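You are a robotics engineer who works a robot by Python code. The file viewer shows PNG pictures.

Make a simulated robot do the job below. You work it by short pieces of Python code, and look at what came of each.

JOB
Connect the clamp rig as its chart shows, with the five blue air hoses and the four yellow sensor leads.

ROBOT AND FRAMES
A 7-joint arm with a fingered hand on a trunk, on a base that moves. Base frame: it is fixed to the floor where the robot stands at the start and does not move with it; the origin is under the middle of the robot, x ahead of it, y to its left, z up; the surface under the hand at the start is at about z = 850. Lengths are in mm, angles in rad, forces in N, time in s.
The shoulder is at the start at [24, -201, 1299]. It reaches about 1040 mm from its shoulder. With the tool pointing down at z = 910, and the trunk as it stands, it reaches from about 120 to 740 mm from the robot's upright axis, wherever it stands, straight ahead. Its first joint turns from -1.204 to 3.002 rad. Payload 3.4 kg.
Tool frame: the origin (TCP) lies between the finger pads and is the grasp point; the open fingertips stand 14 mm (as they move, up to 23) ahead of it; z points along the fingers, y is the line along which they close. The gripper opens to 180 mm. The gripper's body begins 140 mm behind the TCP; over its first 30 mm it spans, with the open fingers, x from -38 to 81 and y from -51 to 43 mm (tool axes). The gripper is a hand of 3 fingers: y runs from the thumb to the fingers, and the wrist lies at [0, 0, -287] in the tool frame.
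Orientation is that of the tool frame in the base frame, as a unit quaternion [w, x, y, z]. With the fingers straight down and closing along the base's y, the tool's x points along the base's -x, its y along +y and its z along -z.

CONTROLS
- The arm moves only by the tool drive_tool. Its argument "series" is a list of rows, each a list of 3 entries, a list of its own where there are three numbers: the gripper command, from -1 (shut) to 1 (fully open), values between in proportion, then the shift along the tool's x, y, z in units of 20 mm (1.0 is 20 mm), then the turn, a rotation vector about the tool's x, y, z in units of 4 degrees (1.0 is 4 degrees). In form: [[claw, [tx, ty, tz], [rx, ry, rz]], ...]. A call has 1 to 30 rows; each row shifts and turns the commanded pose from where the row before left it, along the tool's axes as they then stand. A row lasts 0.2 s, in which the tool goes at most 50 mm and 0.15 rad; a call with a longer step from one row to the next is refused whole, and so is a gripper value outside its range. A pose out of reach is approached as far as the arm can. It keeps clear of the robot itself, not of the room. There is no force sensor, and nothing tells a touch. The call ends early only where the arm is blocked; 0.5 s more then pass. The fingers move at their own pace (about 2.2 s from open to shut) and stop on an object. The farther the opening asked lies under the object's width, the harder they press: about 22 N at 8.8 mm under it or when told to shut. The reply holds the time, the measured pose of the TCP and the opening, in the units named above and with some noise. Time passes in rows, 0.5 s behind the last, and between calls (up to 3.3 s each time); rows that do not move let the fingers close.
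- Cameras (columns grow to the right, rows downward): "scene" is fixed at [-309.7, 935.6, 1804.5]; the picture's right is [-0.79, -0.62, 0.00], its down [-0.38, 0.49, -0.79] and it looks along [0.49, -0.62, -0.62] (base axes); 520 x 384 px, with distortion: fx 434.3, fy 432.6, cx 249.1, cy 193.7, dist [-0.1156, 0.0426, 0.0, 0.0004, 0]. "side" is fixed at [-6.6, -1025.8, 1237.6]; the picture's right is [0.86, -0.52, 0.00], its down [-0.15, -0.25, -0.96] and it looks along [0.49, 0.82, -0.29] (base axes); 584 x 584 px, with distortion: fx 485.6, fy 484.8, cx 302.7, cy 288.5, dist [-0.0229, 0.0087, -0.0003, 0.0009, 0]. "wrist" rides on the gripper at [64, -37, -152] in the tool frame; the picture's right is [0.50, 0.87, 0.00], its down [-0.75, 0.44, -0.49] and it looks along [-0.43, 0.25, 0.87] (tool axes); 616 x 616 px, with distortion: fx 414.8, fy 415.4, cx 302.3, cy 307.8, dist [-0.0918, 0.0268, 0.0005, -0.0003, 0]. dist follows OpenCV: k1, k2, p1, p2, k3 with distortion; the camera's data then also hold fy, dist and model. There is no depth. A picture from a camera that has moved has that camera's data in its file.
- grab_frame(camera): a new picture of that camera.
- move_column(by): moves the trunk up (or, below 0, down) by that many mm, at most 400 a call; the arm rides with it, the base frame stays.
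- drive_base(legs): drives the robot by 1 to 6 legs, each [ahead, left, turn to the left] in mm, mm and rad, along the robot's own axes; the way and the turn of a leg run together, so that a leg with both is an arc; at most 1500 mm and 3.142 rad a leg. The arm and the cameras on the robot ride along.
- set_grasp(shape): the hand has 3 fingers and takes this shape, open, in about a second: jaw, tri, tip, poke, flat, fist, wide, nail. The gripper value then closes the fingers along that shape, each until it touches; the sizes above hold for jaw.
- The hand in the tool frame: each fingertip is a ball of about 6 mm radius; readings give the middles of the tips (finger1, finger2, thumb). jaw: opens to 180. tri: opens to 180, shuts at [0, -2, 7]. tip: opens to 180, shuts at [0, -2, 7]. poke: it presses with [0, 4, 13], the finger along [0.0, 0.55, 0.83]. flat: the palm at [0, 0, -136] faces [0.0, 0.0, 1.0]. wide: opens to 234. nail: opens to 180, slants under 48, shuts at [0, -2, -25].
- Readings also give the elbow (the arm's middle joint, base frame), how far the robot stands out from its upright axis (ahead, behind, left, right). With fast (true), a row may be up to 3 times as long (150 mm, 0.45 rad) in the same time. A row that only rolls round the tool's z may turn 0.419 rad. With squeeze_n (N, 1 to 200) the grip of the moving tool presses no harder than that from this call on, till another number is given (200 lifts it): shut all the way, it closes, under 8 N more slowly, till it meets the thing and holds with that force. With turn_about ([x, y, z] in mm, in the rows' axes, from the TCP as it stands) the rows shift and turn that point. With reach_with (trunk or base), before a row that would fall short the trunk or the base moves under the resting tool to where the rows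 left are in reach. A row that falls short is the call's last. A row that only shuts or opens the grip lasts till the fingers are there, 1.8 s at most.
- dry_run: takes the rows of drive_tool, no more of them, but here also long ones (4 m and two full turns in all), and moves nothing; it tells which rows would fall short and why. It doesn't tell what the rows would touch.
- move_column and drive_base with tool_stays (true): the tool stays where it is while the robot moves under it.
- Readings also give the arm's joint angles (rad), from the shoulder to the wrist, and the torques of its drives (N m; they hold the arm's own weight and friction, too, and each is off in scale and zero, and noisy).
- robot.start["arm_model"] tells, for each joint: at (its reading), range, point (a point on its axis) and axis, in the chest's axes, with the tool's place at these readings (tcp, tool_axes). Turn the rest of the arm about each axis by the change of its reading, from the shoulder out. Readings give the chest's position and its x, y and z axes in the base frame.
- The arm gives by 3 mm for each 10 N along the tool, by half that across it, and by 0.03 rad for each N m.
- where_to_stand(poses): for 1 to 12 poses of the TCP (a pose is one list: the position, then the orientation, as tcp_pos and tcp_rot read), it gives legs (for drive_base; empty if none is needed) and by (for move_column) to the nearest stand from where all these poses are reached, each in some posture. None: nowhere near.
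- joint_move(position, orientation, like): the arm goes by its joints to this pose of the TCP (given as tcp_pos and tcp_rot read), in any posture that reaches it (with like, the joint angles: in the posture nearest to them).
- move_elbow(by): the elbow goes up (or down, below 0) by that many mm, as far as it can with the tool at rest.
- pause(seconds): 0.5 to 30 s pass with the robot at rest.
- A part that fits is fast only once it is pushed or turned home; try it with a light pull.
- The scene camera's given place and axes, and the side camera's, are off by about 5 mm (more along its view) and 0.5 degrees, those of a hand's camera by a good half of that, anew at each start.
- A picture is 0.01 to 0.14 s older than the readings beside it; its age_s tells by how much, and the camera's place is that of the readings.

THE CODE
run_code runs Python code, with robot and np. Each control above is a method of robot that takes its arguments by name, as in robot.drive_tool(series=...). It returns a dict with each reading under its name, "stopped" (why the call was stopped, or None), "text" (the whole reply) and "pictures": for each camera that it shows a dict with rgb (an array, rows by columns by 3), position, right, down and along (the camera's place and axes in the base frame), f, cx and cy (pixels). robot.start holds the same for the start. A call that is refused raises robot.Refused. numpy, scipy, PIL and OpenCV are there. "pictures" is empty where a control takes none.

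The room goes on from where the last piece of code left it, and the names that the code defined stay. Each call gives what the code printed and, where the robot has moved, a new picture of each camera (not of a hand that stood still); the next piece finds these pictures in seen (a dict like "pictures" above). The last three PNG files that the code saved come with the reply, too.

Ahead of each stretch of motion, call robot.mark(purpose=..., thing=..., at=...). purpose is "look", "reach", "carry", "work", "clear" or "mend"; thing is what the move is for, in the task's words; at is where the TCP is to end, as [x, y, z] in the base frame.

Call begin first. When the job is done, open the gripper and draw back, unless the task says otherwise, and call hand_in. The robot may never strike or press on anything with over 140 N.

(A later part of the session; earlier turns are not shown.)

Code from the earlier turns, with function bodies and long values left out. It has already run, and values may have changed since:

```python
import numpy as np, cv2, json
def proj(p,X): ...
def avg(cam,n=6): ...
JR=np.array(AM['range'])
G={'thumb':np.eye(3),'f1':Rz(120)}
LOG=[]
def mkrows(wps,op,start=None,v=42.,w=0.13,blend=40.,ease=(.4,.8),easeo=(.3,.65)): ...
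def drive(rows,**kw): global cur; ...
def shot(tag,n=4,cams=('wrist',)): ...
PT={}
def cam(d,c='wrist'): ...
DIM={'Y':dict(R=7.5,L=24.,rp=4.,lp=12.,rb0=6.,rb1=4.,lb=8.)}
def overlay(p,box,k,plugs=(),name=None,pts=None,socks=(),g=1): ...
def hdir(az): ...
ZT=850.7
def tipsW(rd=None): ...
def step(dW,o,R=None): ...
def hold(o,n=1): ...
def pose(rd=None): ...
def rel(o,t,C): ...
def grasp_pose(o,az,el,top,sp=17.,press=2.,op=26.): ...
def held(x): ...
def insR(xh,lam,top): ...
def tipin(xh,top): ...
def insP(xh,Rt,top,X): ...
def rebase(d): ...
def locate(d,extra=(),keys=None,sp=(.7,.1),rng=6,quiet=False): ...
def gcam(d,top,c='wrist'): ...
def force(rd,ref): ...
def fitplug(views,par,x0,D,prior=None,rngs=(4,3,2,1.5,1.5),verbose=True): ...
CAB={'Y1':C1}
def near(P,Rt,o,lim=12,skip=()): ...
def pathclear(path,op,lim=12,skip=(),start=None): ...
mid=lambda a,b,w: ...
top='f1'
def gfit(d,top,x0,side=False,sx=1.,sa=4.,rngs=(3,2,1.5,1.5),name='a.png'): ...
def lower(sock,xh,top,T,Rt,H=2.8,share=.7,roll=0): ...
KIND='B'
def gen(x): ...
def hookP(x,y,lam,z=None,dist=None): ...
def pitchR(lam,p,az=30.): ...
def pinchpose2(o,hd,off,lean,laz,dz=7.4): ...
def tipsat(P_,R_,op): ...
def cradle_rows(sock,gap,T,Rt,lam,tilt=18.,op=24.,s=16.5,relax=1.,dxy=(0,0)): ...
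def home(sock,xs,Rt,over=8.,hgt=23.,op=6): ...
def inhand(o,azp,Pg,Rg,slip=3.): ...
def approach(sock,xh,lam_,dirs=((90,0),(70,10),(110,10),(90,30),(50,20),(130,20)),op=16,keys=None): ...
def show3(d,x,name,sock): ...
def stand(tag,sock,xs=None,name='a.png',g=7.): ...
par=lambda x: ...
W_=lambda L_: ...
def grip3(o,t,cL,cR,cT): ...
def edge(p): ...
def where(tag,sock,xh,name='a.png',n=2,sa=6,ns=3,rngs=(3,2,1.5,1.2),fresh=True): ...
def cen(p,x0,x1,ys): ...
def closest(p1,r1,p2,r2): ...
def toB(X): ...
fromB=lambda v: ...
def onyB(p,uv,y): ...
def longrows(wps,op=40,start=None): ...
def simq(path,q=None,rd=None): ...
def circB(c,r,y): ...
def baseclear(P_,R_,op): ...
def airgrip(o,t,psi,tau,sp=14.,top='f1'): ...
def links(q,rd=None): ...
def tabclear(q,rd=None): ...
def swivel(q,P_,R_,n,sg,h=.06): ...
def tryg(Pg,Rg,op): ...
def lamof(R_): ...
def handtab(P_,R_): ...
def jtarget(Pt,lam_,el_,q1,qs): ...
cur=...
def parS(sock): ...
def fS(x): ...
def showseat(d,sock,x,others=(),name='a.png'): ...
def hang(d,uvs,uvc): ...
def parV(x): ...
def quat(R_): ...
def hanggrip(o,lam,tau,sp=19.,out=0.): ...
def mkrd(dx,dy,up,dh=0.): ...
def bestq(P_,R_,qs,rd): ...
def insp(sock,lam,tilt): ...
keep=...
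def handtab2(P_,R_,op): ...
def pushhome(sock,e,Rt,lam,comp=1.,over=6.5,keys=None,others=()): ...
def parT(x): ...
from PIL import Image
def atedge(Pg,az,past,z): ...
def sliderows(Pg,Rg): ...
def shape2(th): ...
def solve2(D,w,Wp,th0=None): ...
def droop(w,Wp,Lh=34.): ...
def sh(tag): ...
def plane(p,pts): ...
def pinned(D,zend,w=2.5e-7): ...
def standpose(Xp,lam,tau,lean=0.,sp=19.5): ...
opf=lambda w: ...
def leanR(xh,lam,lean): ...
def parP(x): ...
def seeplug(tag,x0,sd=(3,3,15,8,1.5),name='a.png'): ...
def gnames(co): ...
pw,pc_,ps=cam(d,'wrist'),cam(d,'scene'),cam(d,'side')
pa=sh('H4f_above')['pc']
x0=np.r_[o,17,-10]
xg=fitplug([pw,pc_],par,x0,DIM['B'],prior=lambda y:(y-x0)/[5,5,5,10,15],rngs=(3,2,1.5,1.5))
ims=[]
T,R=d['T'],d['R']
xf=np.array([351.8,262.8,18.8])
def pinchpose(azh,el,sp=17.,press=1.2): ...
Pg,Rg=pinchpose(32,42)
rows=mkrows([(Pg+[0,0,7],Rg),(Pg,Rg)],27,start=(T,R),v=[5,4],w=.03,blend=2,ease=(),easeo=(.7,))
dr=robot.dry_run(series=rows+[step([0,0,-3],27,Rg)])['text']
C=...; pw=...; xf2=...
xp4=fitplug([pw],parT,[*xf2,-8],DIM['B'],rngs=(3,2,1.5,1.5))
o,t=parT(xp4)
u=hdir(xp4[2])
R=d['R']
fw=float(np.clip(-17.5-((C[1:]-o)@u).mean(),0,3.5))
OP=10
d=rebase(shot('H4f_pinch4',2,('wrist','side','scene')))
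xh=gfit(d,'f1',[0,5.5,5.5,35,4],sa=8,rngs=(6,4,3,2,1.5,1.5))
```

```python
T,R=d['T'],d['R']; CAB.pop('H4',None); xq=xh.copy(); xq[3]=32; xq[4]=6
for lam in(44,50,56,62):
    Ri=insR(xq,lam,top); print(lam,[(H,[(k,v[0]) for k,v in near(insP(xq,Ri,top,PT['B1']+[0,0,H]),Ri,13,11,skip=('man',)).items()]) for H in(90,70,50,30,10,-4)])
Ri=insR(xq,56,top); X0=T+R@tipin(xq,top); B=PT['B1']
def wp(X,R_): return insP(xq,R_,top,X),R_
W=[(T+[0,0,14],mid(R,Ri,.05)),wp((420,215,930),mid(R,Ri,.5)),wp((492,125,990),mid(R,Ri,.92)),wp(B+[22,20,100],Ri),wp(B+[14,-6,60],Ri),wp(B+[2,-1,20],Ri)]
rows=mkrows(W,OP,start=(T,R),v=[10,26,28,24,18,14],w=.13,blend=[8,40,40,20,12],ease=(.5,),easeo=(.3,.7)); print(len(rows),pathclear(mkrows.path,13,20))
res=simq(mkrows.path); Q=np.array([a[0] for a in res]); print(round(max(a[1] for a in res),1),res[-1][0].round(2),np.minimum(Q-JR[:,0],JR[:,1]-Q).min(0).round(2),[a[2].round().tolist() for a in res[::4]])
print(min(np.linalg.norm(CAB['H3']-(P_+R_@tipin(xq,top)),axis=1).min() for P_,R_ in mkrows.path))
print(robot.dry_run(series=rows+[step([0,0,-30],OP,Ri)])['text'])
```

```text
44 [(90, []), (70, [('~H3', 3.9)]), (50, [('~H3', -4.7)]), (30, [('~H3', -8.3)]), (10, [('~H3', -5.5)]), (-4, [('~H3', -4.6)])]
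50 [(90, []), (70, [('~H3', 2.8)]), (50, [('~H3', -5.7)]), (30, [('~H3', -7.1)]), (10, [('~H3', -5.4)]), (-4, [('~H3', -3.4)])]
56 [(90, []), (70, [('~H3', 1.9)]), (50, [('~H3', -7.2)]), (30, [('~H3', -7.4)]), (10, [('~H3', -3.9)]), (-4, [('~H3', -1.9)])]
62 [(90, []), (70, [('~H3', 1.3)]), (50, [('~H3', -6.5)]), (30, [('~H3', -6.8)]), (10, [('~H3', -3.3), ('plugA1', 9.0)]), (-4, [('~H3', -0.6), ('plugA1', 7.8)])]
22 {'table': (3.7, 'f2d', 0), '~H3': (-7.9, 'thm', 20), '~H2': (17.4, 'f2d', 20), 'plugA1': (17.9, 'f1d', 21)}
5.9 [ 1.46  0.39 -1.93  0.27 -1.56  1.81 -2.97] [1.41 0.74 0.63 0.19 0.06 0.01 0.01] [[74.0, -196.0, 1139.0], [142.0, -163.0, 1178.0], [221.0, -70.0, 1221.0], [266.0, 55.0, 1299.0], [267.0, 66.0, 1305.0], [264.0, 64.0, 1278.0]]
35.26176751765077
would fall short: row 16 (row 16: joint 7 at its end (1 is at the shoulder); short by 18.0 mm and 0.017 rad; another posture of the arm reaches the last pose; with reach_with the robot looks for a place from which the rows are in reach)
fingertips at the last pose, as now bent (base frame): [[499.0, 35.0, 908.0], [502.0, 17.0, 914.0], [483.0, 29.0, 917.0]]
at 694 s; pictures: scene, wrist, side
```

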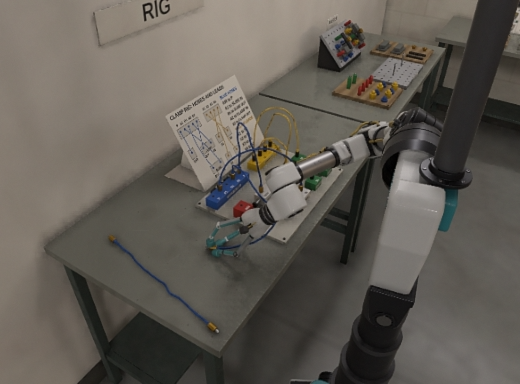

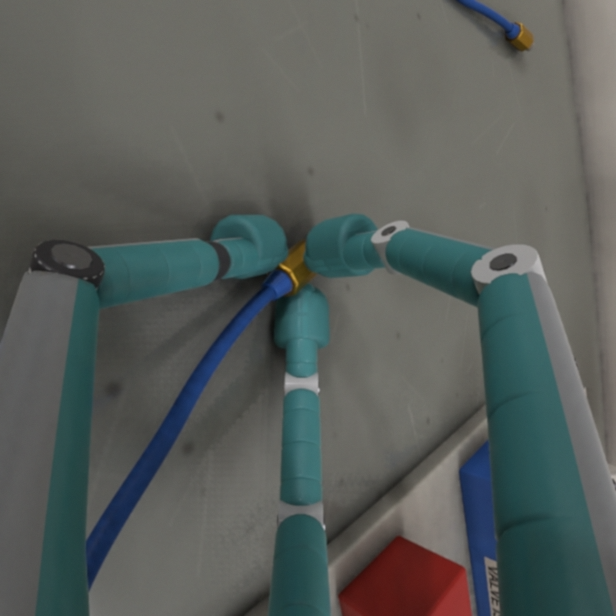

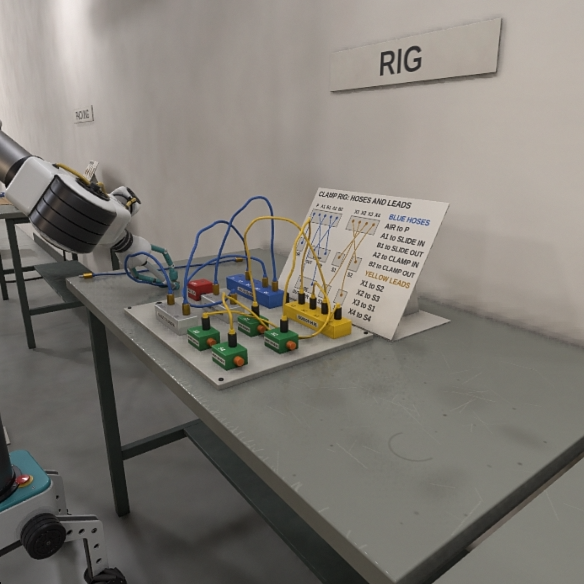

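```python
W=[(T+[0,0,14],mid(R,Ri,.05)),wp((385,255,940),mid(R,Ri,.6))]
rows=mkrows(W,OP,start=(T,R),v=[10,24],w=.13,blend=8,ease=(.5,),easeo=(.4,.8)); dr=robot.dry_run(series=rows)['text']; print(len(rows),dr)
if 'every row is in reach' in dr:
    robot.mark(purpose="carry",thing="blue air hose plug to B1",at=wp(B+[0,0,20],Ri)[0].tolist()); r=drive(rows)
    if not r['stopped']:
        h_=cur['robot x, y, heading'][2]; dx,dy=64,-52; keep(robot.drive_base(legs=[[dx*np.cos(h_)+dy*np.sin(h_),-dx*np.sin(h_)+dy*np.cos(h_),0]])); print(cur['robot x, y, heading'])
        d=rebase(shot('H4f_mid',1,('wrist','side'))); T,R=d['T'],d['R']; xq=gfit(d,'f1',xh,sa=5,rngs=(4,3,2,1.5,1.5))
        for lam in(50,56):
            Ri=insR(xq,lam,top)
            W=[wp((495,120,990),mid(R,Ri,.8)),wp(B+[22,20,100],Ri),wp(B+[16,-8,60],Ri),wp(B+[3,-2,20],Ri)]
            rows=mkrows(W,OP,start=(T,R),v=[28,24,18,14],w=.13,blend=[40,20,12],ease=(.5,),easeo=(.3,.7)); print(lam,len(rows),pathclear(mkrows.path,13,20))
            res=simq(mkrows.path); Q=np.array([a[0] for a in res]); print(round(max(a[1] for a in res),1),res[-1][0].round(2),np.minimum(Q-JR[:,0],JR[:,1]-Q).min(0).round(2)); print(robot.dry_run(series=rows+[step([0,0,-30],OP,Ri)])['text'][:200])
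```

```text
9 every row is in reach
fingertips at the last pose, as now bent (base frame): [[382.0, 256.0, 964.0], [381.0, 236.0, 963.0], [363.0, 251.0, 963.0]]
t 696.5 stopped None tcp [375.8, 247.5, 970.1] [0.008, 0.778, 0.628, -0.004] open 16.2 tips [[5.9, 4.2, 5.3], [-11.8, 6.6, 6.1], [-0.2, -13.0, 6.1]]
   q [1.096, 0.682, -1.026, 1.571, -1.963, 1.792, -1.913] tq [22.03, 3.26, 8.93, 4.14, 0.62, 0.01, 0.04] elbow [218.5, -62.9, 1193.9] chest [-188.0, 258.7, 1330.2]
t 698.5 stopped None tcp [439.9, 197.4, 969.6] [0.008, 0.778, 0.628, -0.004] open 17.2 tips [[6.5, 4.1, 4.7], [-11.8, 6.6, 6.1], [0.0, -12.5, 6.1]]
   q [1.094, 0.682, -1.028, 1.573, -1.965, 1.792, -1.911] tq [22.31, 3.31, 9.09, 4.47, 0.64, 0.03, 0.14] elbow [282.5, -110.5, 1197.5] chest [-122.1, 207.0, 1329.2]
[-130.4, 211.1, 0.272]
fit [ 0.34  4.91  5.12 27.15  5.78] n [74] med 0.37 sd [0.31 0.31 0.86 1.5  0.56]
   s -11.7 side 0.0 up 11.4 dist 11.4
   s -15.9 side -11.1 up -2.8 dist 11.4
   s -17.9 side 11.2 up -1.1 dist 11.3
tip [ 3.26 -8.26 30.79]
50 14 {'~H3': (-8.4, 'thm', 13), '~H2': (16.0, 'f2d', 13)}
0.0 [ 1.38  0.65 -1.52  0.88 -1.73  1.89 -2.49] [1.48 0.98 1.04 0.79 0.92 0.01 0.48]
every row is in reach
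fingertips at the last pose, as now bent (base frame): [[499.0, 32.0, 910.0], [500.0, 14.0, 915.0], [483.0, 29.0, 916.0]]
56 14 {'~H3': (-9.6, 'thm', 13), '~H2': (17.5, 'f2d', 13)}
0.0 [ 1.38  0.66 -1.52  0.93 -1.76  1.89 -2.55] [1.48 0.98 1.04 0.84 0.92 0.01 0.41]
every row is in reach
fingertips at the last pose, as now bent (base frame): [[498.0, 33.0, 910.0], [501.0, 15.0, 914.0], [483.0, 28.0, 916.0]]
at 699 s; pictures: scene, wrist, side, a.png
```

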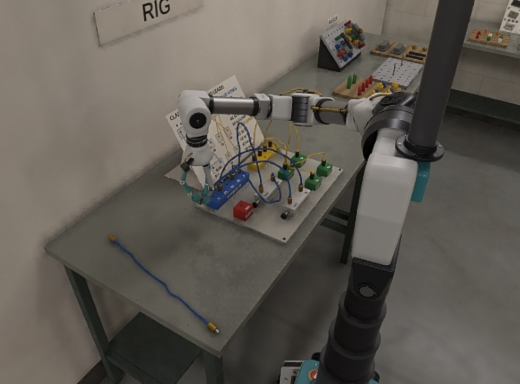

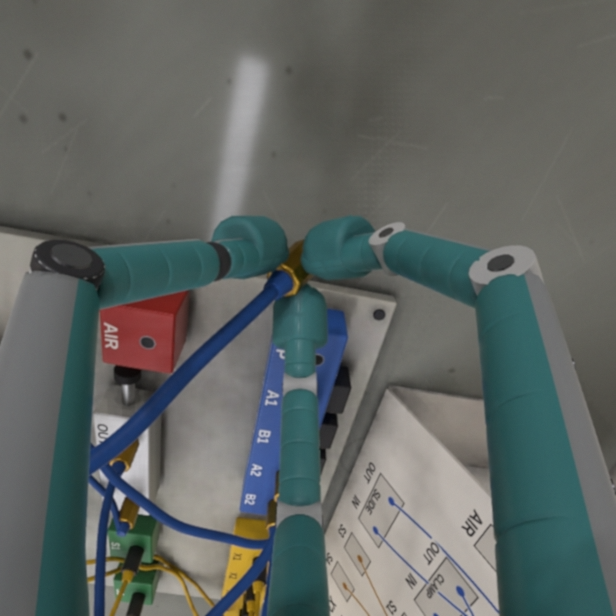

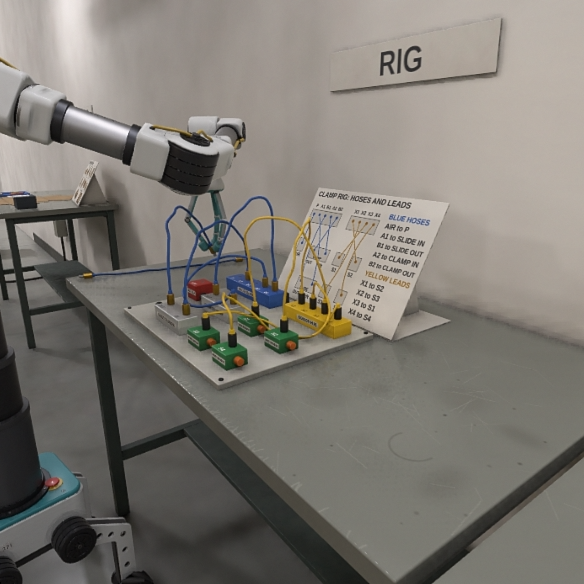

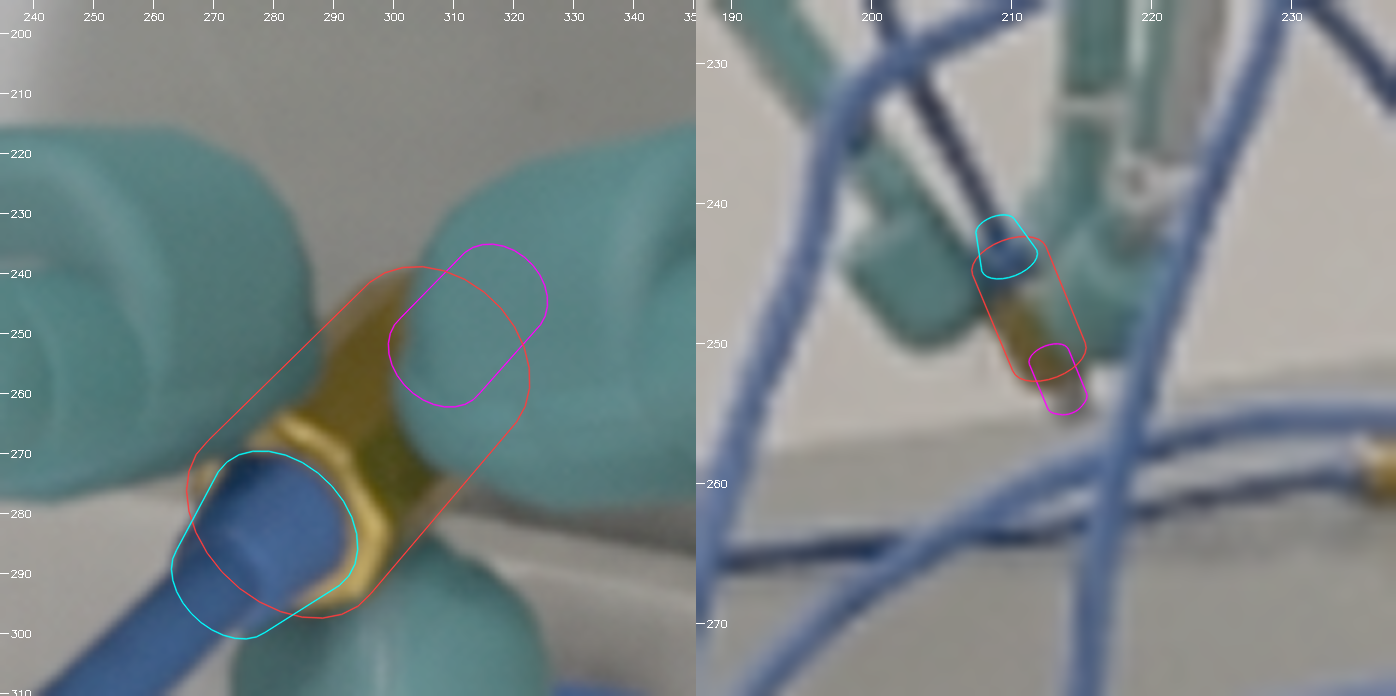

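```python
keep(robot.move_elbow(by=110)); T,R=pose(); xq2=xq.copy(); xq2[3]=25.5; xq=xq2; Ri=insR(xq,50,top)
W=[wp((495,120,990),mid(R,Ri,.8)),wp(B+[24,20,100],Ri),wp(B+[20,-10,60],Ri),wp(B+[8,-4,30],Ri),wp(B+[0,0,16],Ri)]
rows=mkrows(W,OP,start=(T,R),v=[28,24,18,14,10],w=.13,blend=[40,20,12,6],ease=(.5,),easeo=(.4,.8)); print(len(rows),pathclear(mkrows.path,13,20))
dr=robot.dry_run(series=rows+[step([0,0,-30],OP,Ri)])['text']; print(dr)
if 'every row is in reach' in dr:
    drive(rows+hold(OP,1))
    d,T,Rt,x,e=where('B1_hover','B1',xq,n=2,ns=2,sa=6,rngs=(4,3,2,1.5,1.2)); print('error',e)
```

```text
t 700.0 stopped None tcp [439.7, 197.7, 969.6] [0.008, 0.778, 0.628, -0.003] open 16.4 tips [[6.5, 4.1, 4.7], [-11.8, 6.6, 6.1], [0.0, -12.5, 6.1]]
   q [1.497, 0.744, -1.639, 1.557, -1.646, 1.463, -1.834] tq [22.89, 1.34, 10.05, 1.63, 0.78, -0.17, 0.08] elbow [301.2, -122.5, 1305.5] chest [-123.2, 207.4, 1332.2]
15 {'~H3': (-8.2, 'thm', 13), '~H2': (15.3, 'f2d', 14), 'plugA1': (17.4, 'f1d', 14)}
every row is in reach
fingertips at the last pose, as now bent (base frame): [[497.0, 34.0, 906.0], [497.0, 15.0, 910.0], [481.0, 30.0, 912.0]]
t 704.0 stopped None tcp [495.8, 30.6, 943.5] [-0.01, 0.74, 0.634, -0.224] open 15.5 tips [[5.6, 4.1, 5.1], [-10.9, 8.0, 6.9], [0.0, -12.5, 6.1]]
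   q [1.464, 0.665, -1.73, 0.935, -1.567, 1.784, -2.443] tq [25.42, 2.07, 7.84, 0.58, 0.66, 0.39, 0.05] elbow [305.6, -94.6, 1290.6] chest [-121.6, 206.6, 1331.7]
locate ['P'] shift [ 0.41 -0.04 -0.09] turn [-0.01  0.02  0.01] res [[0.0, 0.0]]
fit [ 1.02  4.68  5.41 25.37  2.96] n [59, 20, 0] med 0.16 sd [0.27 0.3  0.71 1.56 0.59]
   s -12.3 side 0.3 up 10.6 dist 10.6
   s -15.4 side -11.3 up -1.6 dist 11.4
   s -17.7 side 11.9 up -1.5 dist 12.0
tip - B1 [ 1.21 -0.53 14.88] axis [-2.05  1.71]
by the old fit [ 1.79 -1.05 15.28]
error [ 1.21 -0.53 14.88]
at 704 s; pictures: scene, wrist, side, a.png
```

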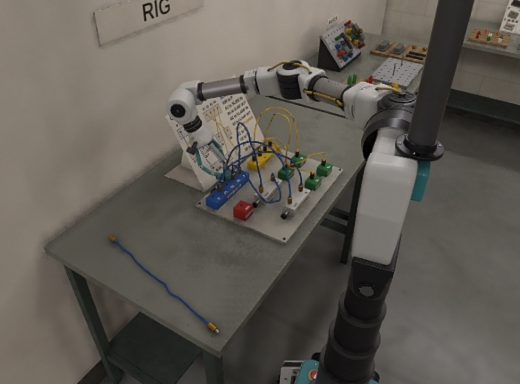

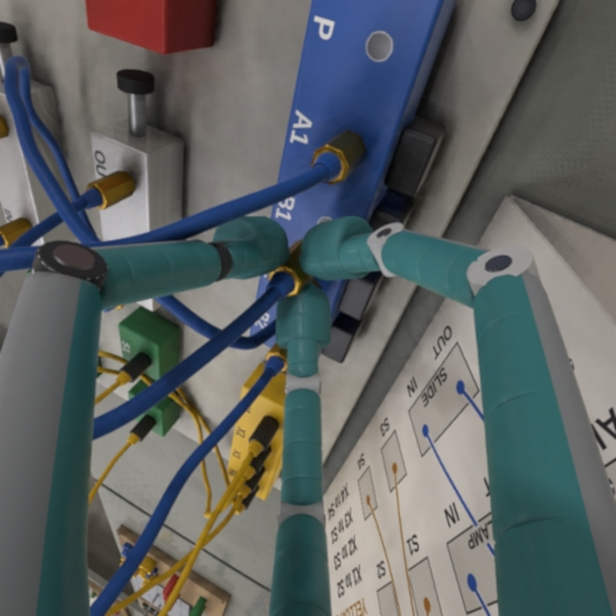

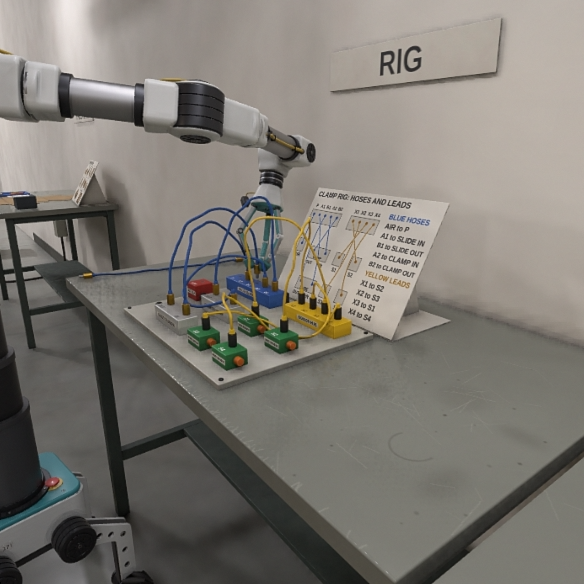

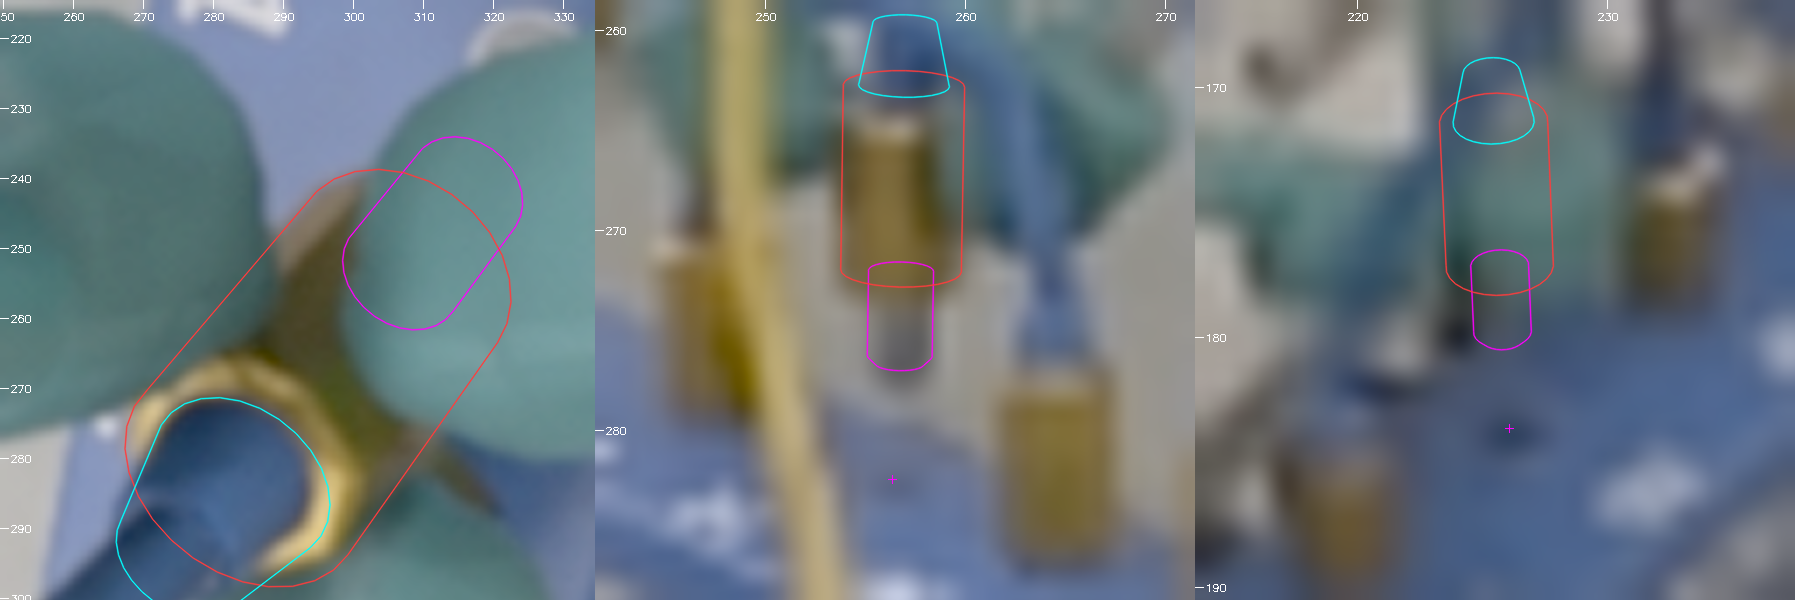

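```python
def where2(tag,sock,xh,keys,wside=3,n=4,ns=8,name='a.png',sa=6,sx=2.,rngs=(2.5,2,1.5,1.2)):
    d=rebase(shot(tag,n,('wrist',))); d['side']=avg('side',ns)[0]; d['scene']=avg('scene',ns)[0]
    T,Rt,pc=locate(d,keys=keys); V=[gcam(d,top)]+[gcam(d,top,'side')]*wside; x0=np.array(xh,float)
    x=fitplug(V,held,x0,DIM[KIND],prior=lambda y:np.r_[(y[0]-x0[0])/sx,(y[2]-x0[2])/sx,(y[3:]-x0[3:])/sa],rngs=rngs); rel(*held(x),np.array(d['rd']['fingertips'])@G[top])
    e=T+Rt@tipin(x,top)-PT[sock]; show3(d,x,name,sock); return d,T,Rt,x,e
d,T,Rt,x,e=where2('B1_hover2','B1',x+[0,0,1.2,0,0],['P'])
```

```text
locate ['P'] shift [ 0.41 -0.04 -0.09] turn [-0.01  0.02  0.01] res [[0.0, 0.0]]
fit [ 1.53  5.14  6.92 25.29  2.85] n [59, 19, 19, 19] med 0.15 sd [0.22 0.26 0.55 1.38 0.53]
   s -13.5 side 0.7 up 11.7 dist 11.7
   s -16.6 side -10.8 up -0.5 dist 10.8
   s -18.8 side 12.3 up -0.4 dist 12.3
tip - B1 [ 0.75 -1.59 13.67] axis [-2.2   1.72]
at 704 s; pictures: a.png
```

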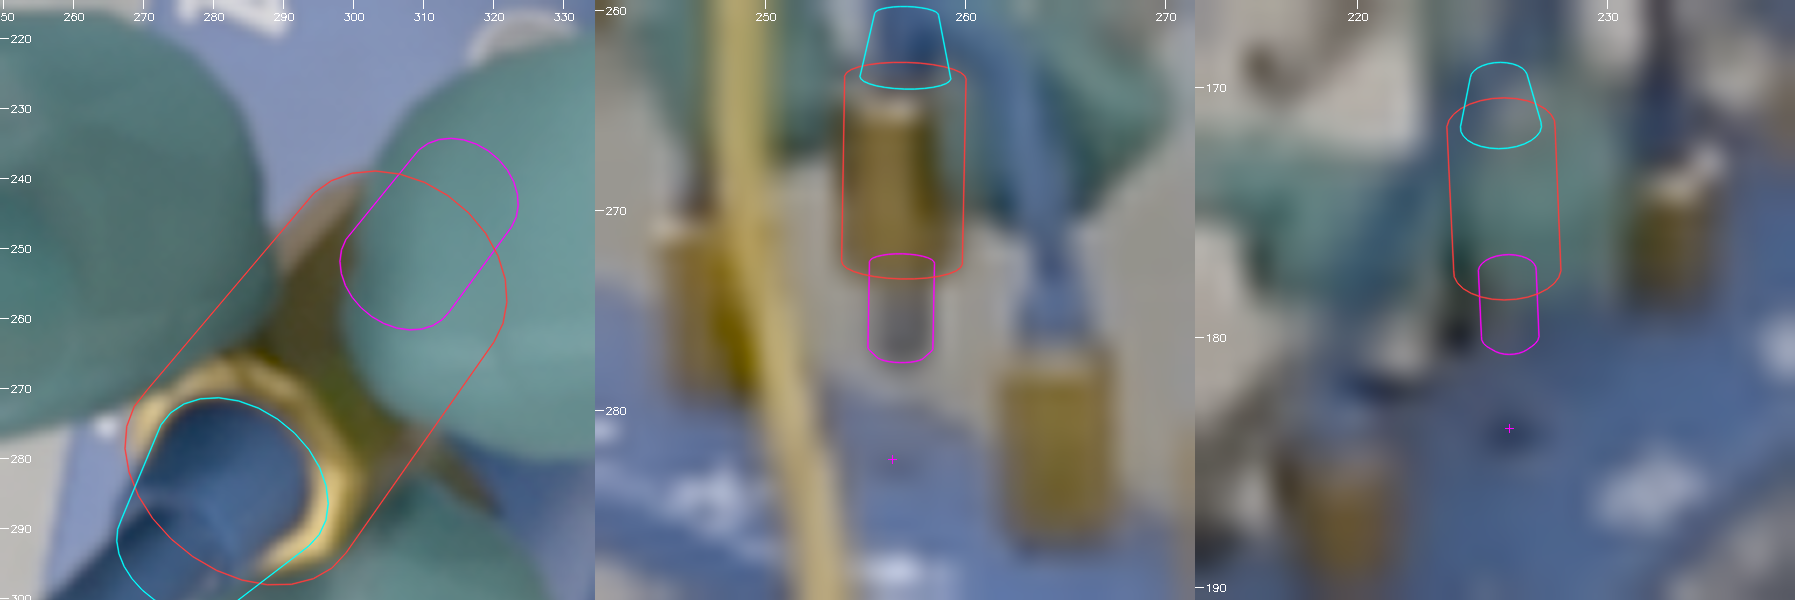

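```python
import inspect
print(DIM); print(x,e,T,OP,top)
show3(d,x,'a.png','B1')
```

```text
{'Y': {'R': 7.42, 'L': 23.6, 'rp': 4.0, 'lp': 12.0, 'rb0': 5.55, 'rb1': 3.9, 'lb': 8.0}, 'B': {'R': 7.42, 'L': 23.6, 'rp': 4.0, 'lp': 12.0, 'rb0': 5.55, 'rb1': 3.9, 'lb': 8.0, 'kind': 'B'}}
[ 1.53  5.14  6.92 25.29  2.85] [ 0.75 -1.59 13.67] [495.    30.23 943.62] 10 f1
tip - B1 [ 0.75 -1.59 13.67] axis [-2.2   1.72]
at 704 s; pictures: a.png
```

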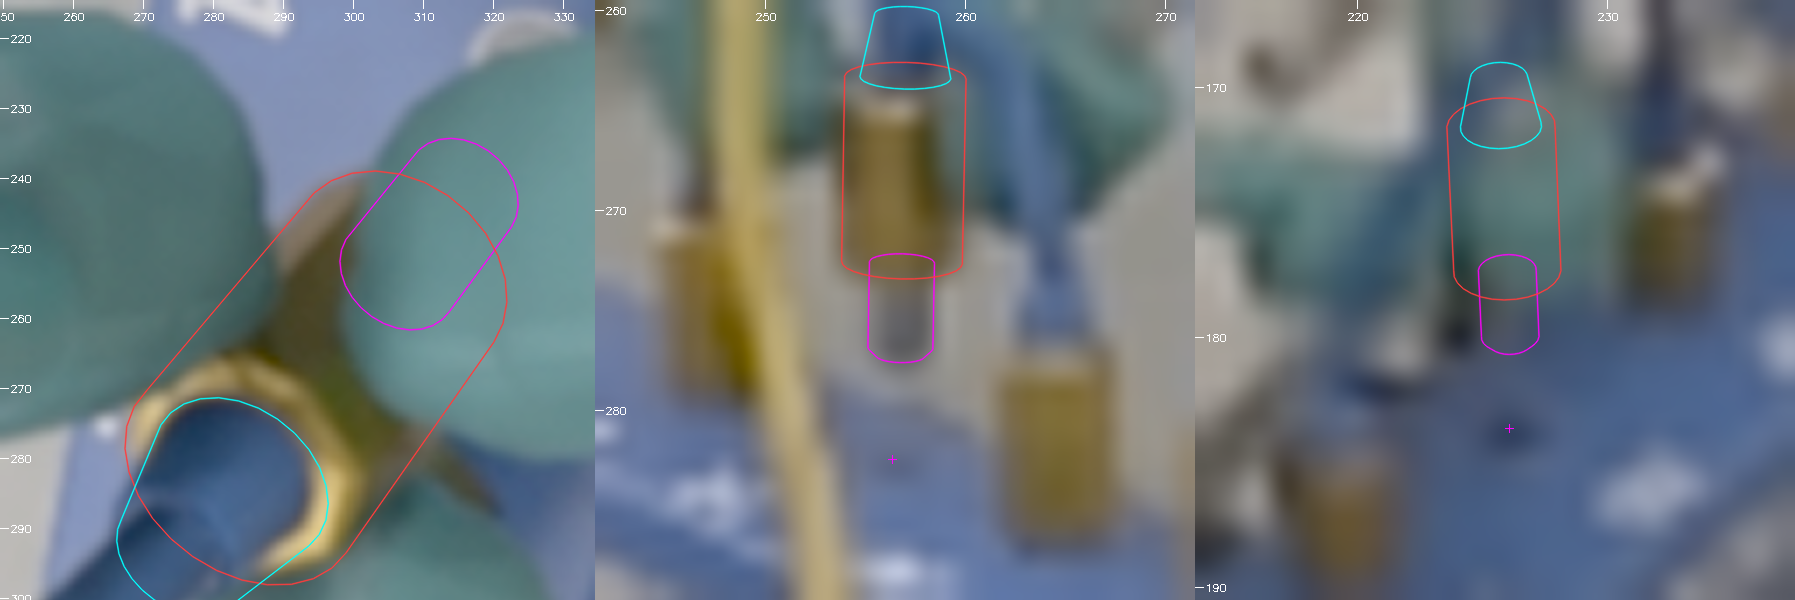

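```python
xh=np.array(x,float)
robot.mark(purpose='work',thing='blue hose plug into B1',at=[495,31,925])
lower('B1',xh,top,T,Rt,H=2.5,share=.3)
d,T,Rt,x,e=where2('B1_low','B1',xh,['P'])
print(x,e)
```

```text
at depth {'~H3': (-0.3, 'thm'), 'man': (1.0, 'f1d'), 'plugA2': (13.7, 'f2d')}
t 705.1 stopped None tcp [493.7, 31.6, 932.0] [-0.007, 0.74, 0.634, -0.225] open 15.5 tips [[5.6, 4.1, 5.1], [-10.9, 8.0, 6.9], [0.0, -12.5, 6.1]]
   q [1.45, 0.661, -1.731, 0.939, -1.574, 1.768, -2.433] tq [24.36, 1.13, 7.74, 0.35, 0.64, 0.19, 0.08] elbow [309.0, -95.5, 1285.9] chest [-121.6, 206.6, 1331.7]
locate ['P'] shift [-0.3  -1.02  0.34] turn [-0.04 -0.03 -0.01] res [[-0.0, 0.0]]
fit [ 1.32  4.99  6.44 26.02  2.85] n [62, 20, 20, 20] med 0.17 sd [0.21 0.26 0.52 1.45 0.57]
   s -13.0 side 0.5 up 11.3 dist 11.3
   s -16.2 side -11.0 up -0.8 dist 11.0
   s -18.5 side 12.1 up -0.7 dist 12.1
tip - B1 [-1.1  -0.86  3.07] axis [-1.53  1.9 ]
[ 1.32  4.99  6.44 26.02  2.85] [-1.1  -0.86  3.07]
at 705 s; pictures: scene, wrist, side, a.png
```

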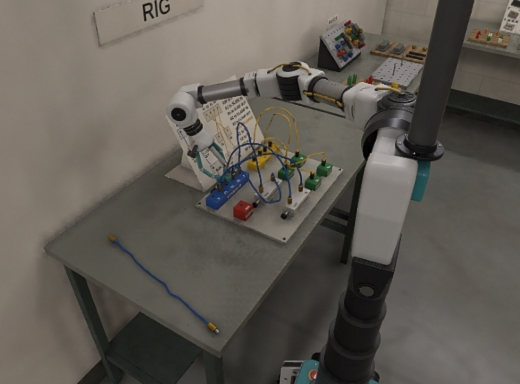

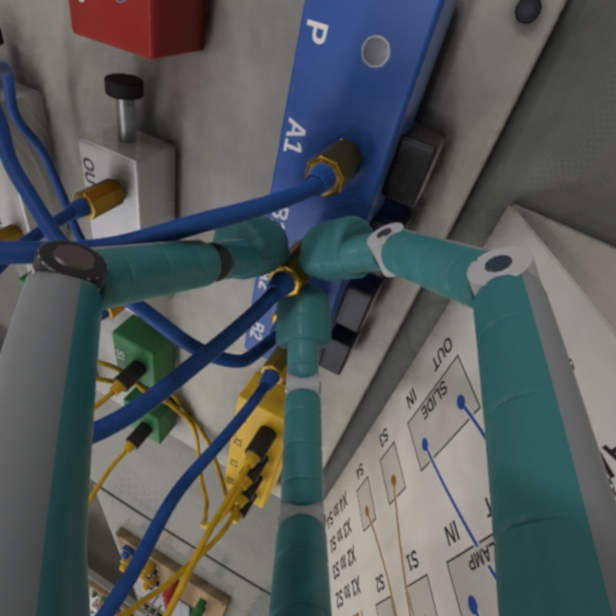

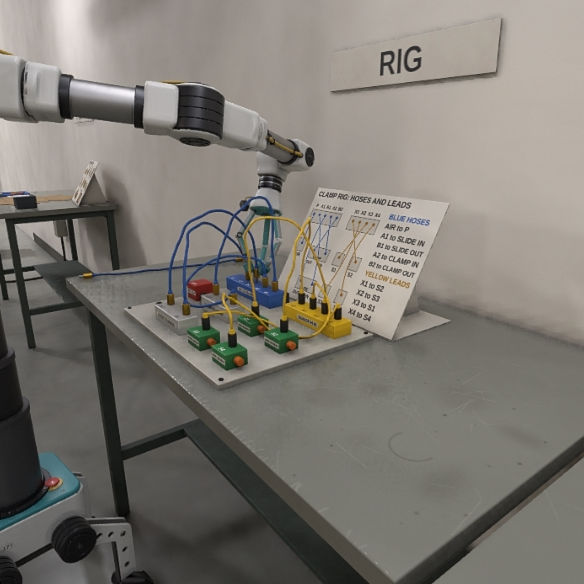

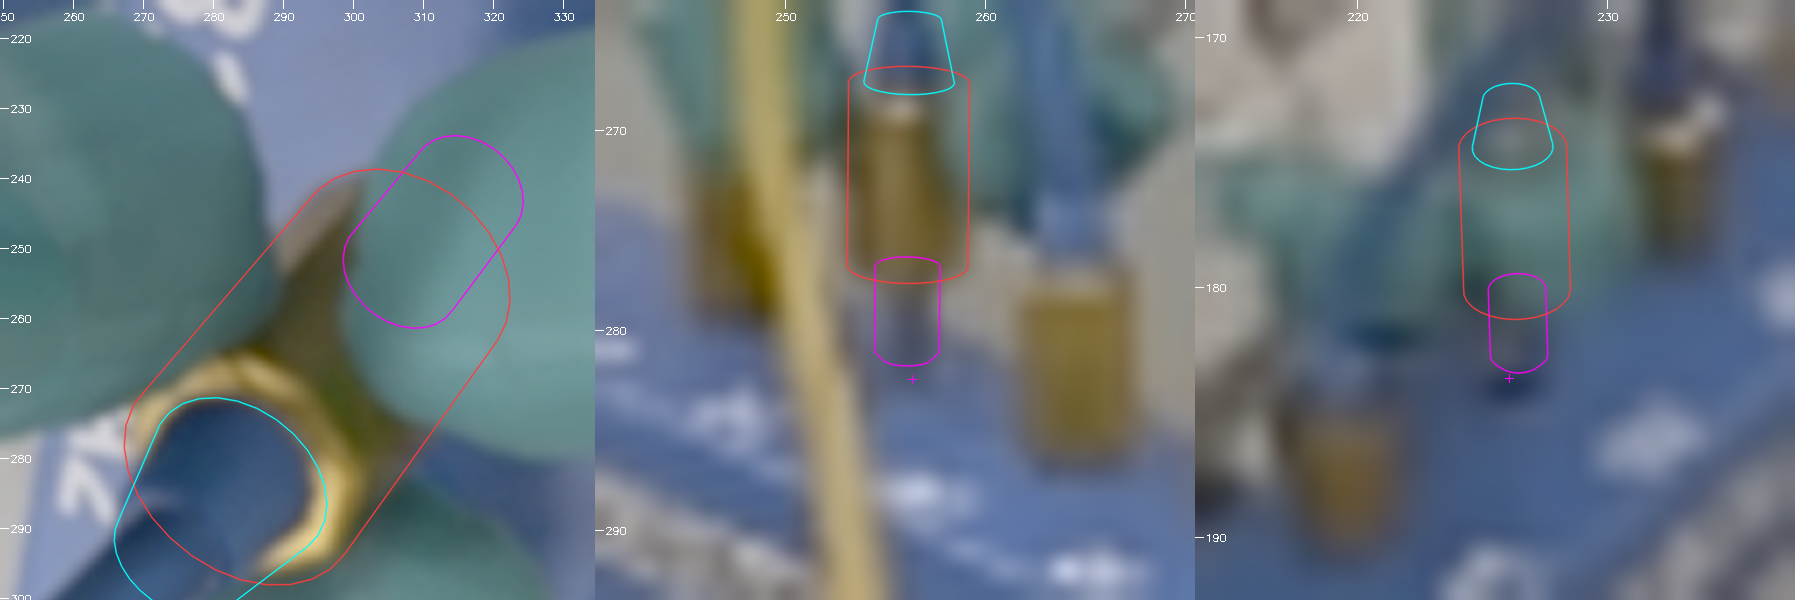

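```python
xh=np.array(x,float); ref=dict(cur); T0_=T.copy()
drive([step([.95,.7,-1.0],OP,Rt),step([0,0,-2.0],OP,Rt),step([0,0,-2.0],OP,Rt)])
print('F',force(cur,ref))
d,T,Rt,x,e=where2('B1_in1','B1',xh,['P'])
print(x,e,T-T0_)
```

```text
t 706.1 stopped None tcp [493.3, 30.9, 928.8] [-0.007, 0.74, 0.634, -0.225] open 15.5 tips [[5.6, 4.1, 5.1], [-10.9, 8.0, 6.9], [0.0, -12.5, 6.1]]
   q [1.443, 0.656, -1.733, 0.929, -1.574, 1.761, -2.436] tq [23.57, 1.37, 7.44, 0.63, 0.51, 0.03, 0.04] elbow [310.6, -90.7, 1285.3] chest [-121.9, 206.6, 1331.7]
F [0.06 0.17 1.52]
locate ['P'] shift [ 0.17 -0.16  0.  ] turn [-0.01  0.    0.  ] res [[0.0, 0.0]]
fit [ 1.36  5.21  6.72 26.12  2.95] n [67, 20, 20, 20] med 0.20 sd [0.21 0.26 0.52 1.46 0.58]
   s -13.2 side 0.6 up 11.6 dist 11.6
   s -16.4 side -11.0 up -0.5 dist 11.0
   s -18.6 side 12.1 up -0.4 dist 12.1
tip - B1 [-0.59 -0.27 -1.05] axis [-1.41  1.91]
[ 1.36  5.21  6.72 26.12  2.95] [-0.59 -0.27 -1.05] [ 0.64  0.84 -3.96]
at 706 s; pictures: scene, wrist, side, a.png
```

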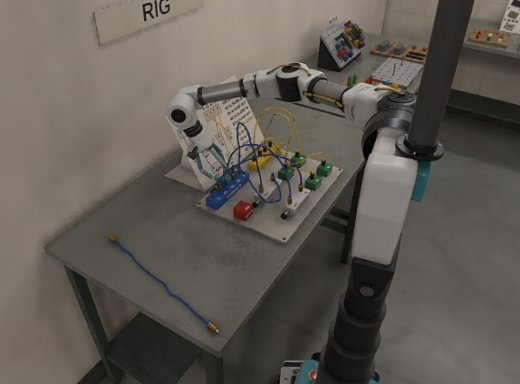

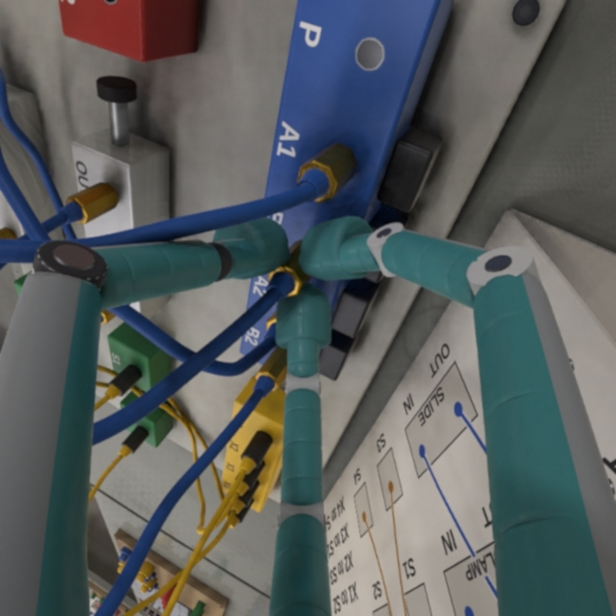

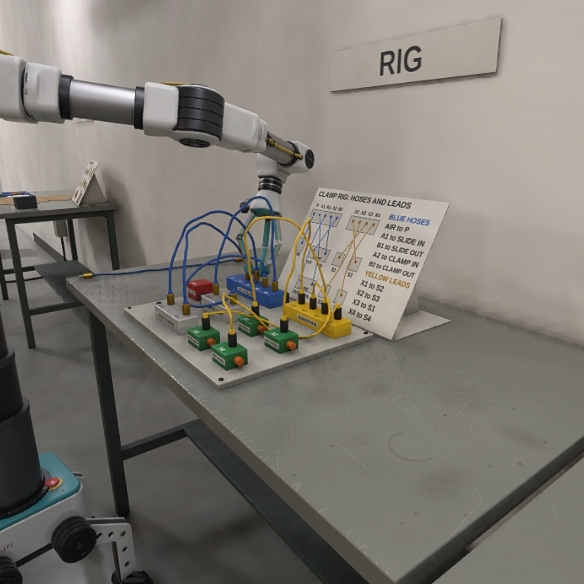

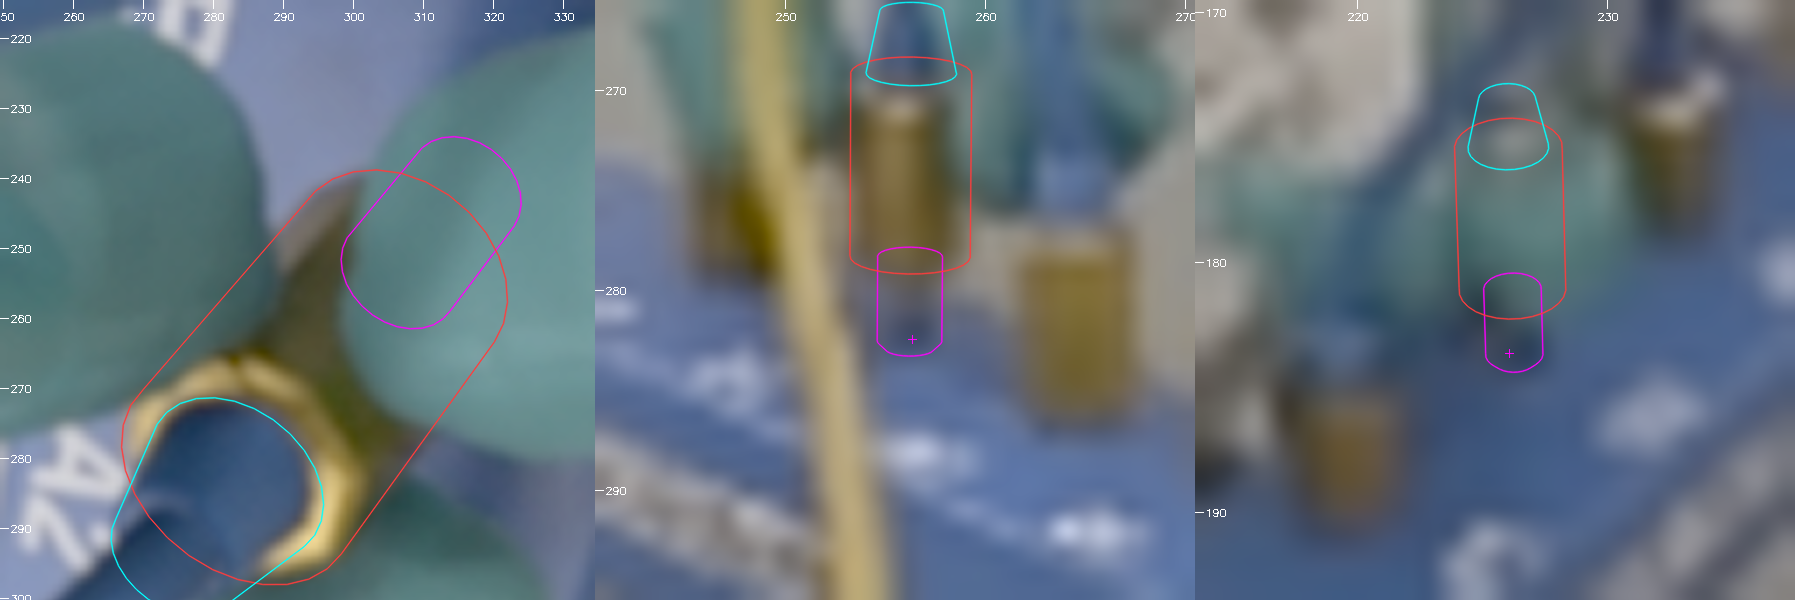

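```python
xh=np.array(x,float); T0_=T.copy()
drive([step([.3,.15,-1.7],OP,Rt),step([0,0,-1.7],OP,Rt)])
print('F',force(cur,ref))
d,T,Rt,x,e=where2('B1_in2','B1',xh,['P'])
print(x,e,T-T0_)
```

```text
t 707.2 stopped None tcp [493.5, 33.7, 927.1] [-0.007, 0.74, 0.634, -0.225] open 14.7 tips [[4.9, 3.2, 4.4], [-10.9, 8.0, 6.9], [0.1, -10.9, 6.2]]
   q [1.44, 0.651, -1.733, 0.92, -1.576, 1.758, -2.44] tq [22.56, 0.93, 6.96, 0.89, 0.5, -0.24, 0.13] elbow [309.1, -92.0, 1281.7] chest [-122.9, 207.8, 1331.6]
F [ 0.21 -0.18  3.61]
locate ['P'] shift [ 0.29 -0.89  0.19] turn [-0.04 -0.01  0.  ] res [[-0.0, 0.0]]
fit [ 1.7   5.57  6.71 25.84  2.34] n [63, 21, 21, 21] med 0.22 sd [0.23 0.32 0.54 1.77 0.68]
   s -14.2 side 0.2 up 11.4 dist 11.4
   s -16.3 side -10.6 up -1.2 dist 10.7
   s -17.8 side 11.0 up 1.7 dist 11.2
tip - B1 [-0.2   0.13 -2.88] axis [-2.03  2.09]
[ 1.7   5.57  6.71 25.84  2.34] [-0.2   0.13 -2.88] [ 0.64  0.79 -1.97]
at 707 s; pictures: scene, wrist, side, a.png
```

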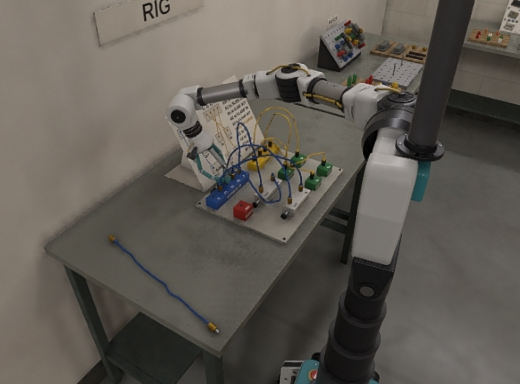

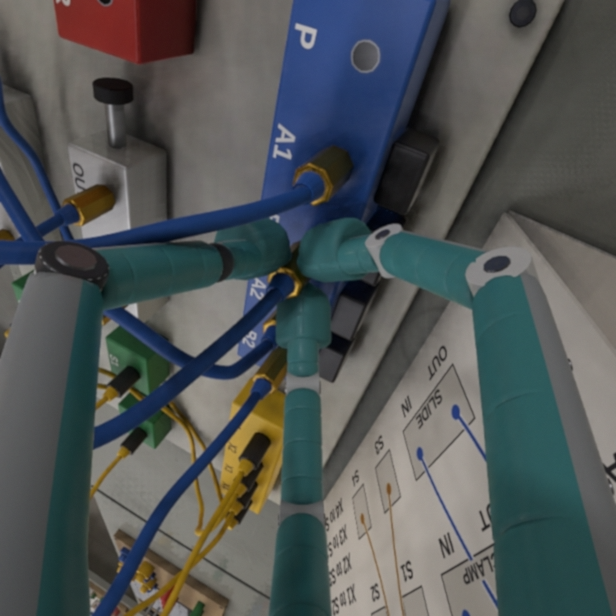

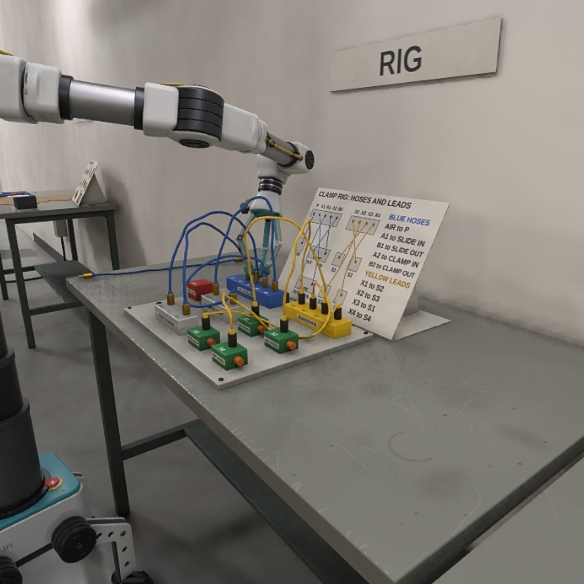

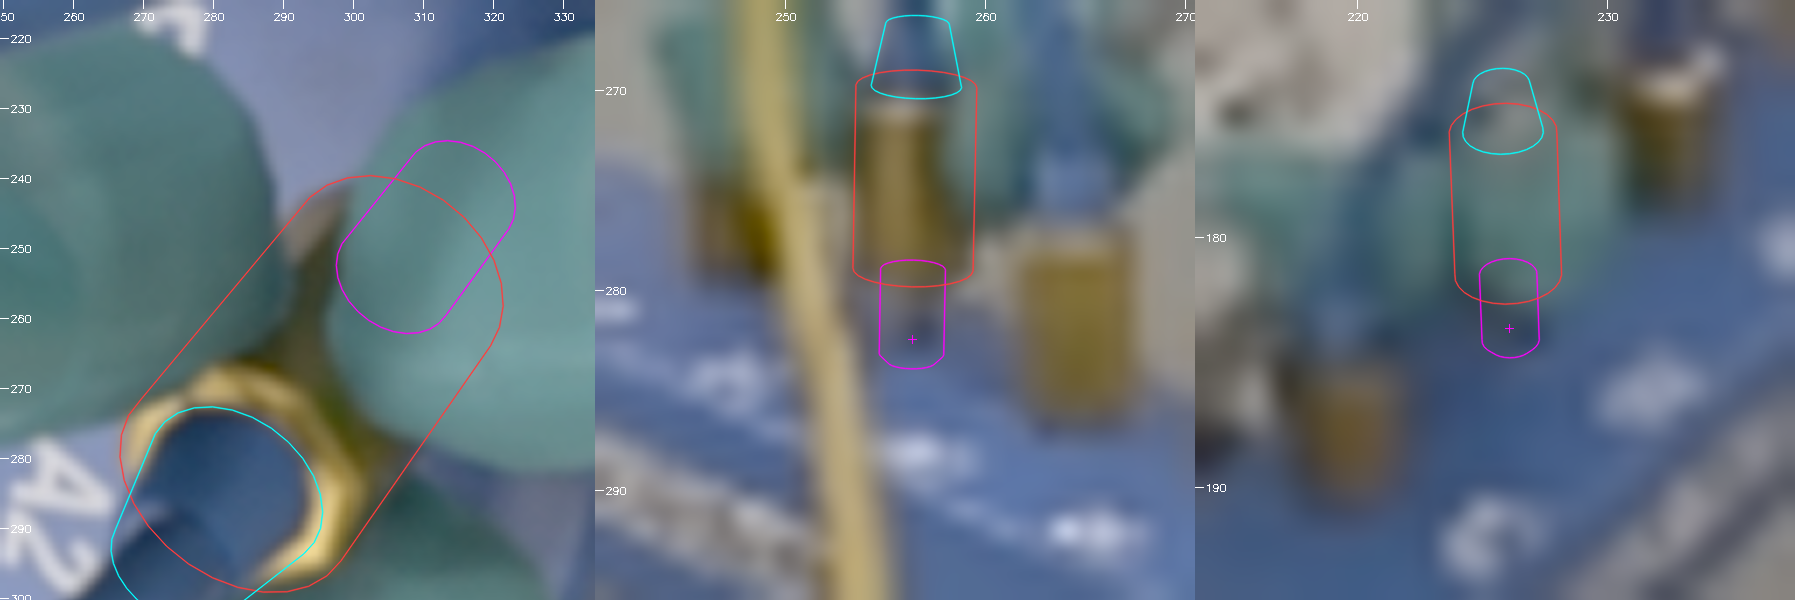

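```python
ps=cam(d,'side')
for k in ['A1','B1','A2','B2']: print(k,proj(ps,PT[k]),proj(ps,PT[k]+[0,0,23.6]))
ims=[]
for tg in ['B1_hover2','B1_low','B1_in1','B1_in2']:
    dd=sh(tg); ims.append(overlay(cam(dd,'side'),(244,258,270,290),18,[(*parS(k)([0]*5),DIM['B']) for k in ['A1','A2']],g=.8,pts=proj(ps,PT['B1'])))
Image.fromarray(np.hstack(ims)).save('a.png')
for tg in ['B1_hover2','B1_low','B1_in1','B1_in2']:
    im=sh(tg)['side']['rgb'].astype(float); print(tg); print(np.round((im[262:286,255:257,0]-im[262:286,255:257,2]).mean(1)).astype(int))
im=d['side']['rgb'].astype(float); print('A2',np.round((im[268:292,263:265,0]-im[268:292,263:265,2]).mean(1)).astype(int))
```

```text
A1 [[248.01 279.  ]] [[247.68 270.06]]
B1 [[256.38 282.47]] [[256.09 273.32]]
A2 [[265.09 286.16]] [[264.84 276.79]]
B2 [[274.29 290.02]] [[274.09 280.42]]
B1_hover2
[-34 -23   4  34  48  50  50  52  54  53  48  36  18   6   1   0  -5 -18 -32 -40 -38 -39 -49 -56]
B1_low
[-26 -27 -34 -42 -44 -30   0  30  44  48  50  50  50  49  44  30  10  -9 -20 -24 -28 -36 -49 -57]
B1_in1
[-24 -24 -26 -30 -36 -42 -42 -27   5  36  49  50  50  50  49  46  38  20  -3 -18 -26 -37 -49 -56]
B1_in2
[-28 -28 -28 -30 -33 -38 -41 -35 -10  24  44  49  50  52  54  53  47  32  10  -8 -19 -34 -49 -57]
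A2 [-56 -55 -53 -50 -49 -51 -56 -54 -37   0  36  54  55  52  46  42  38  29   8 -28 -60 -74 -74 -66]
at 707 s; pictures: a.png
```

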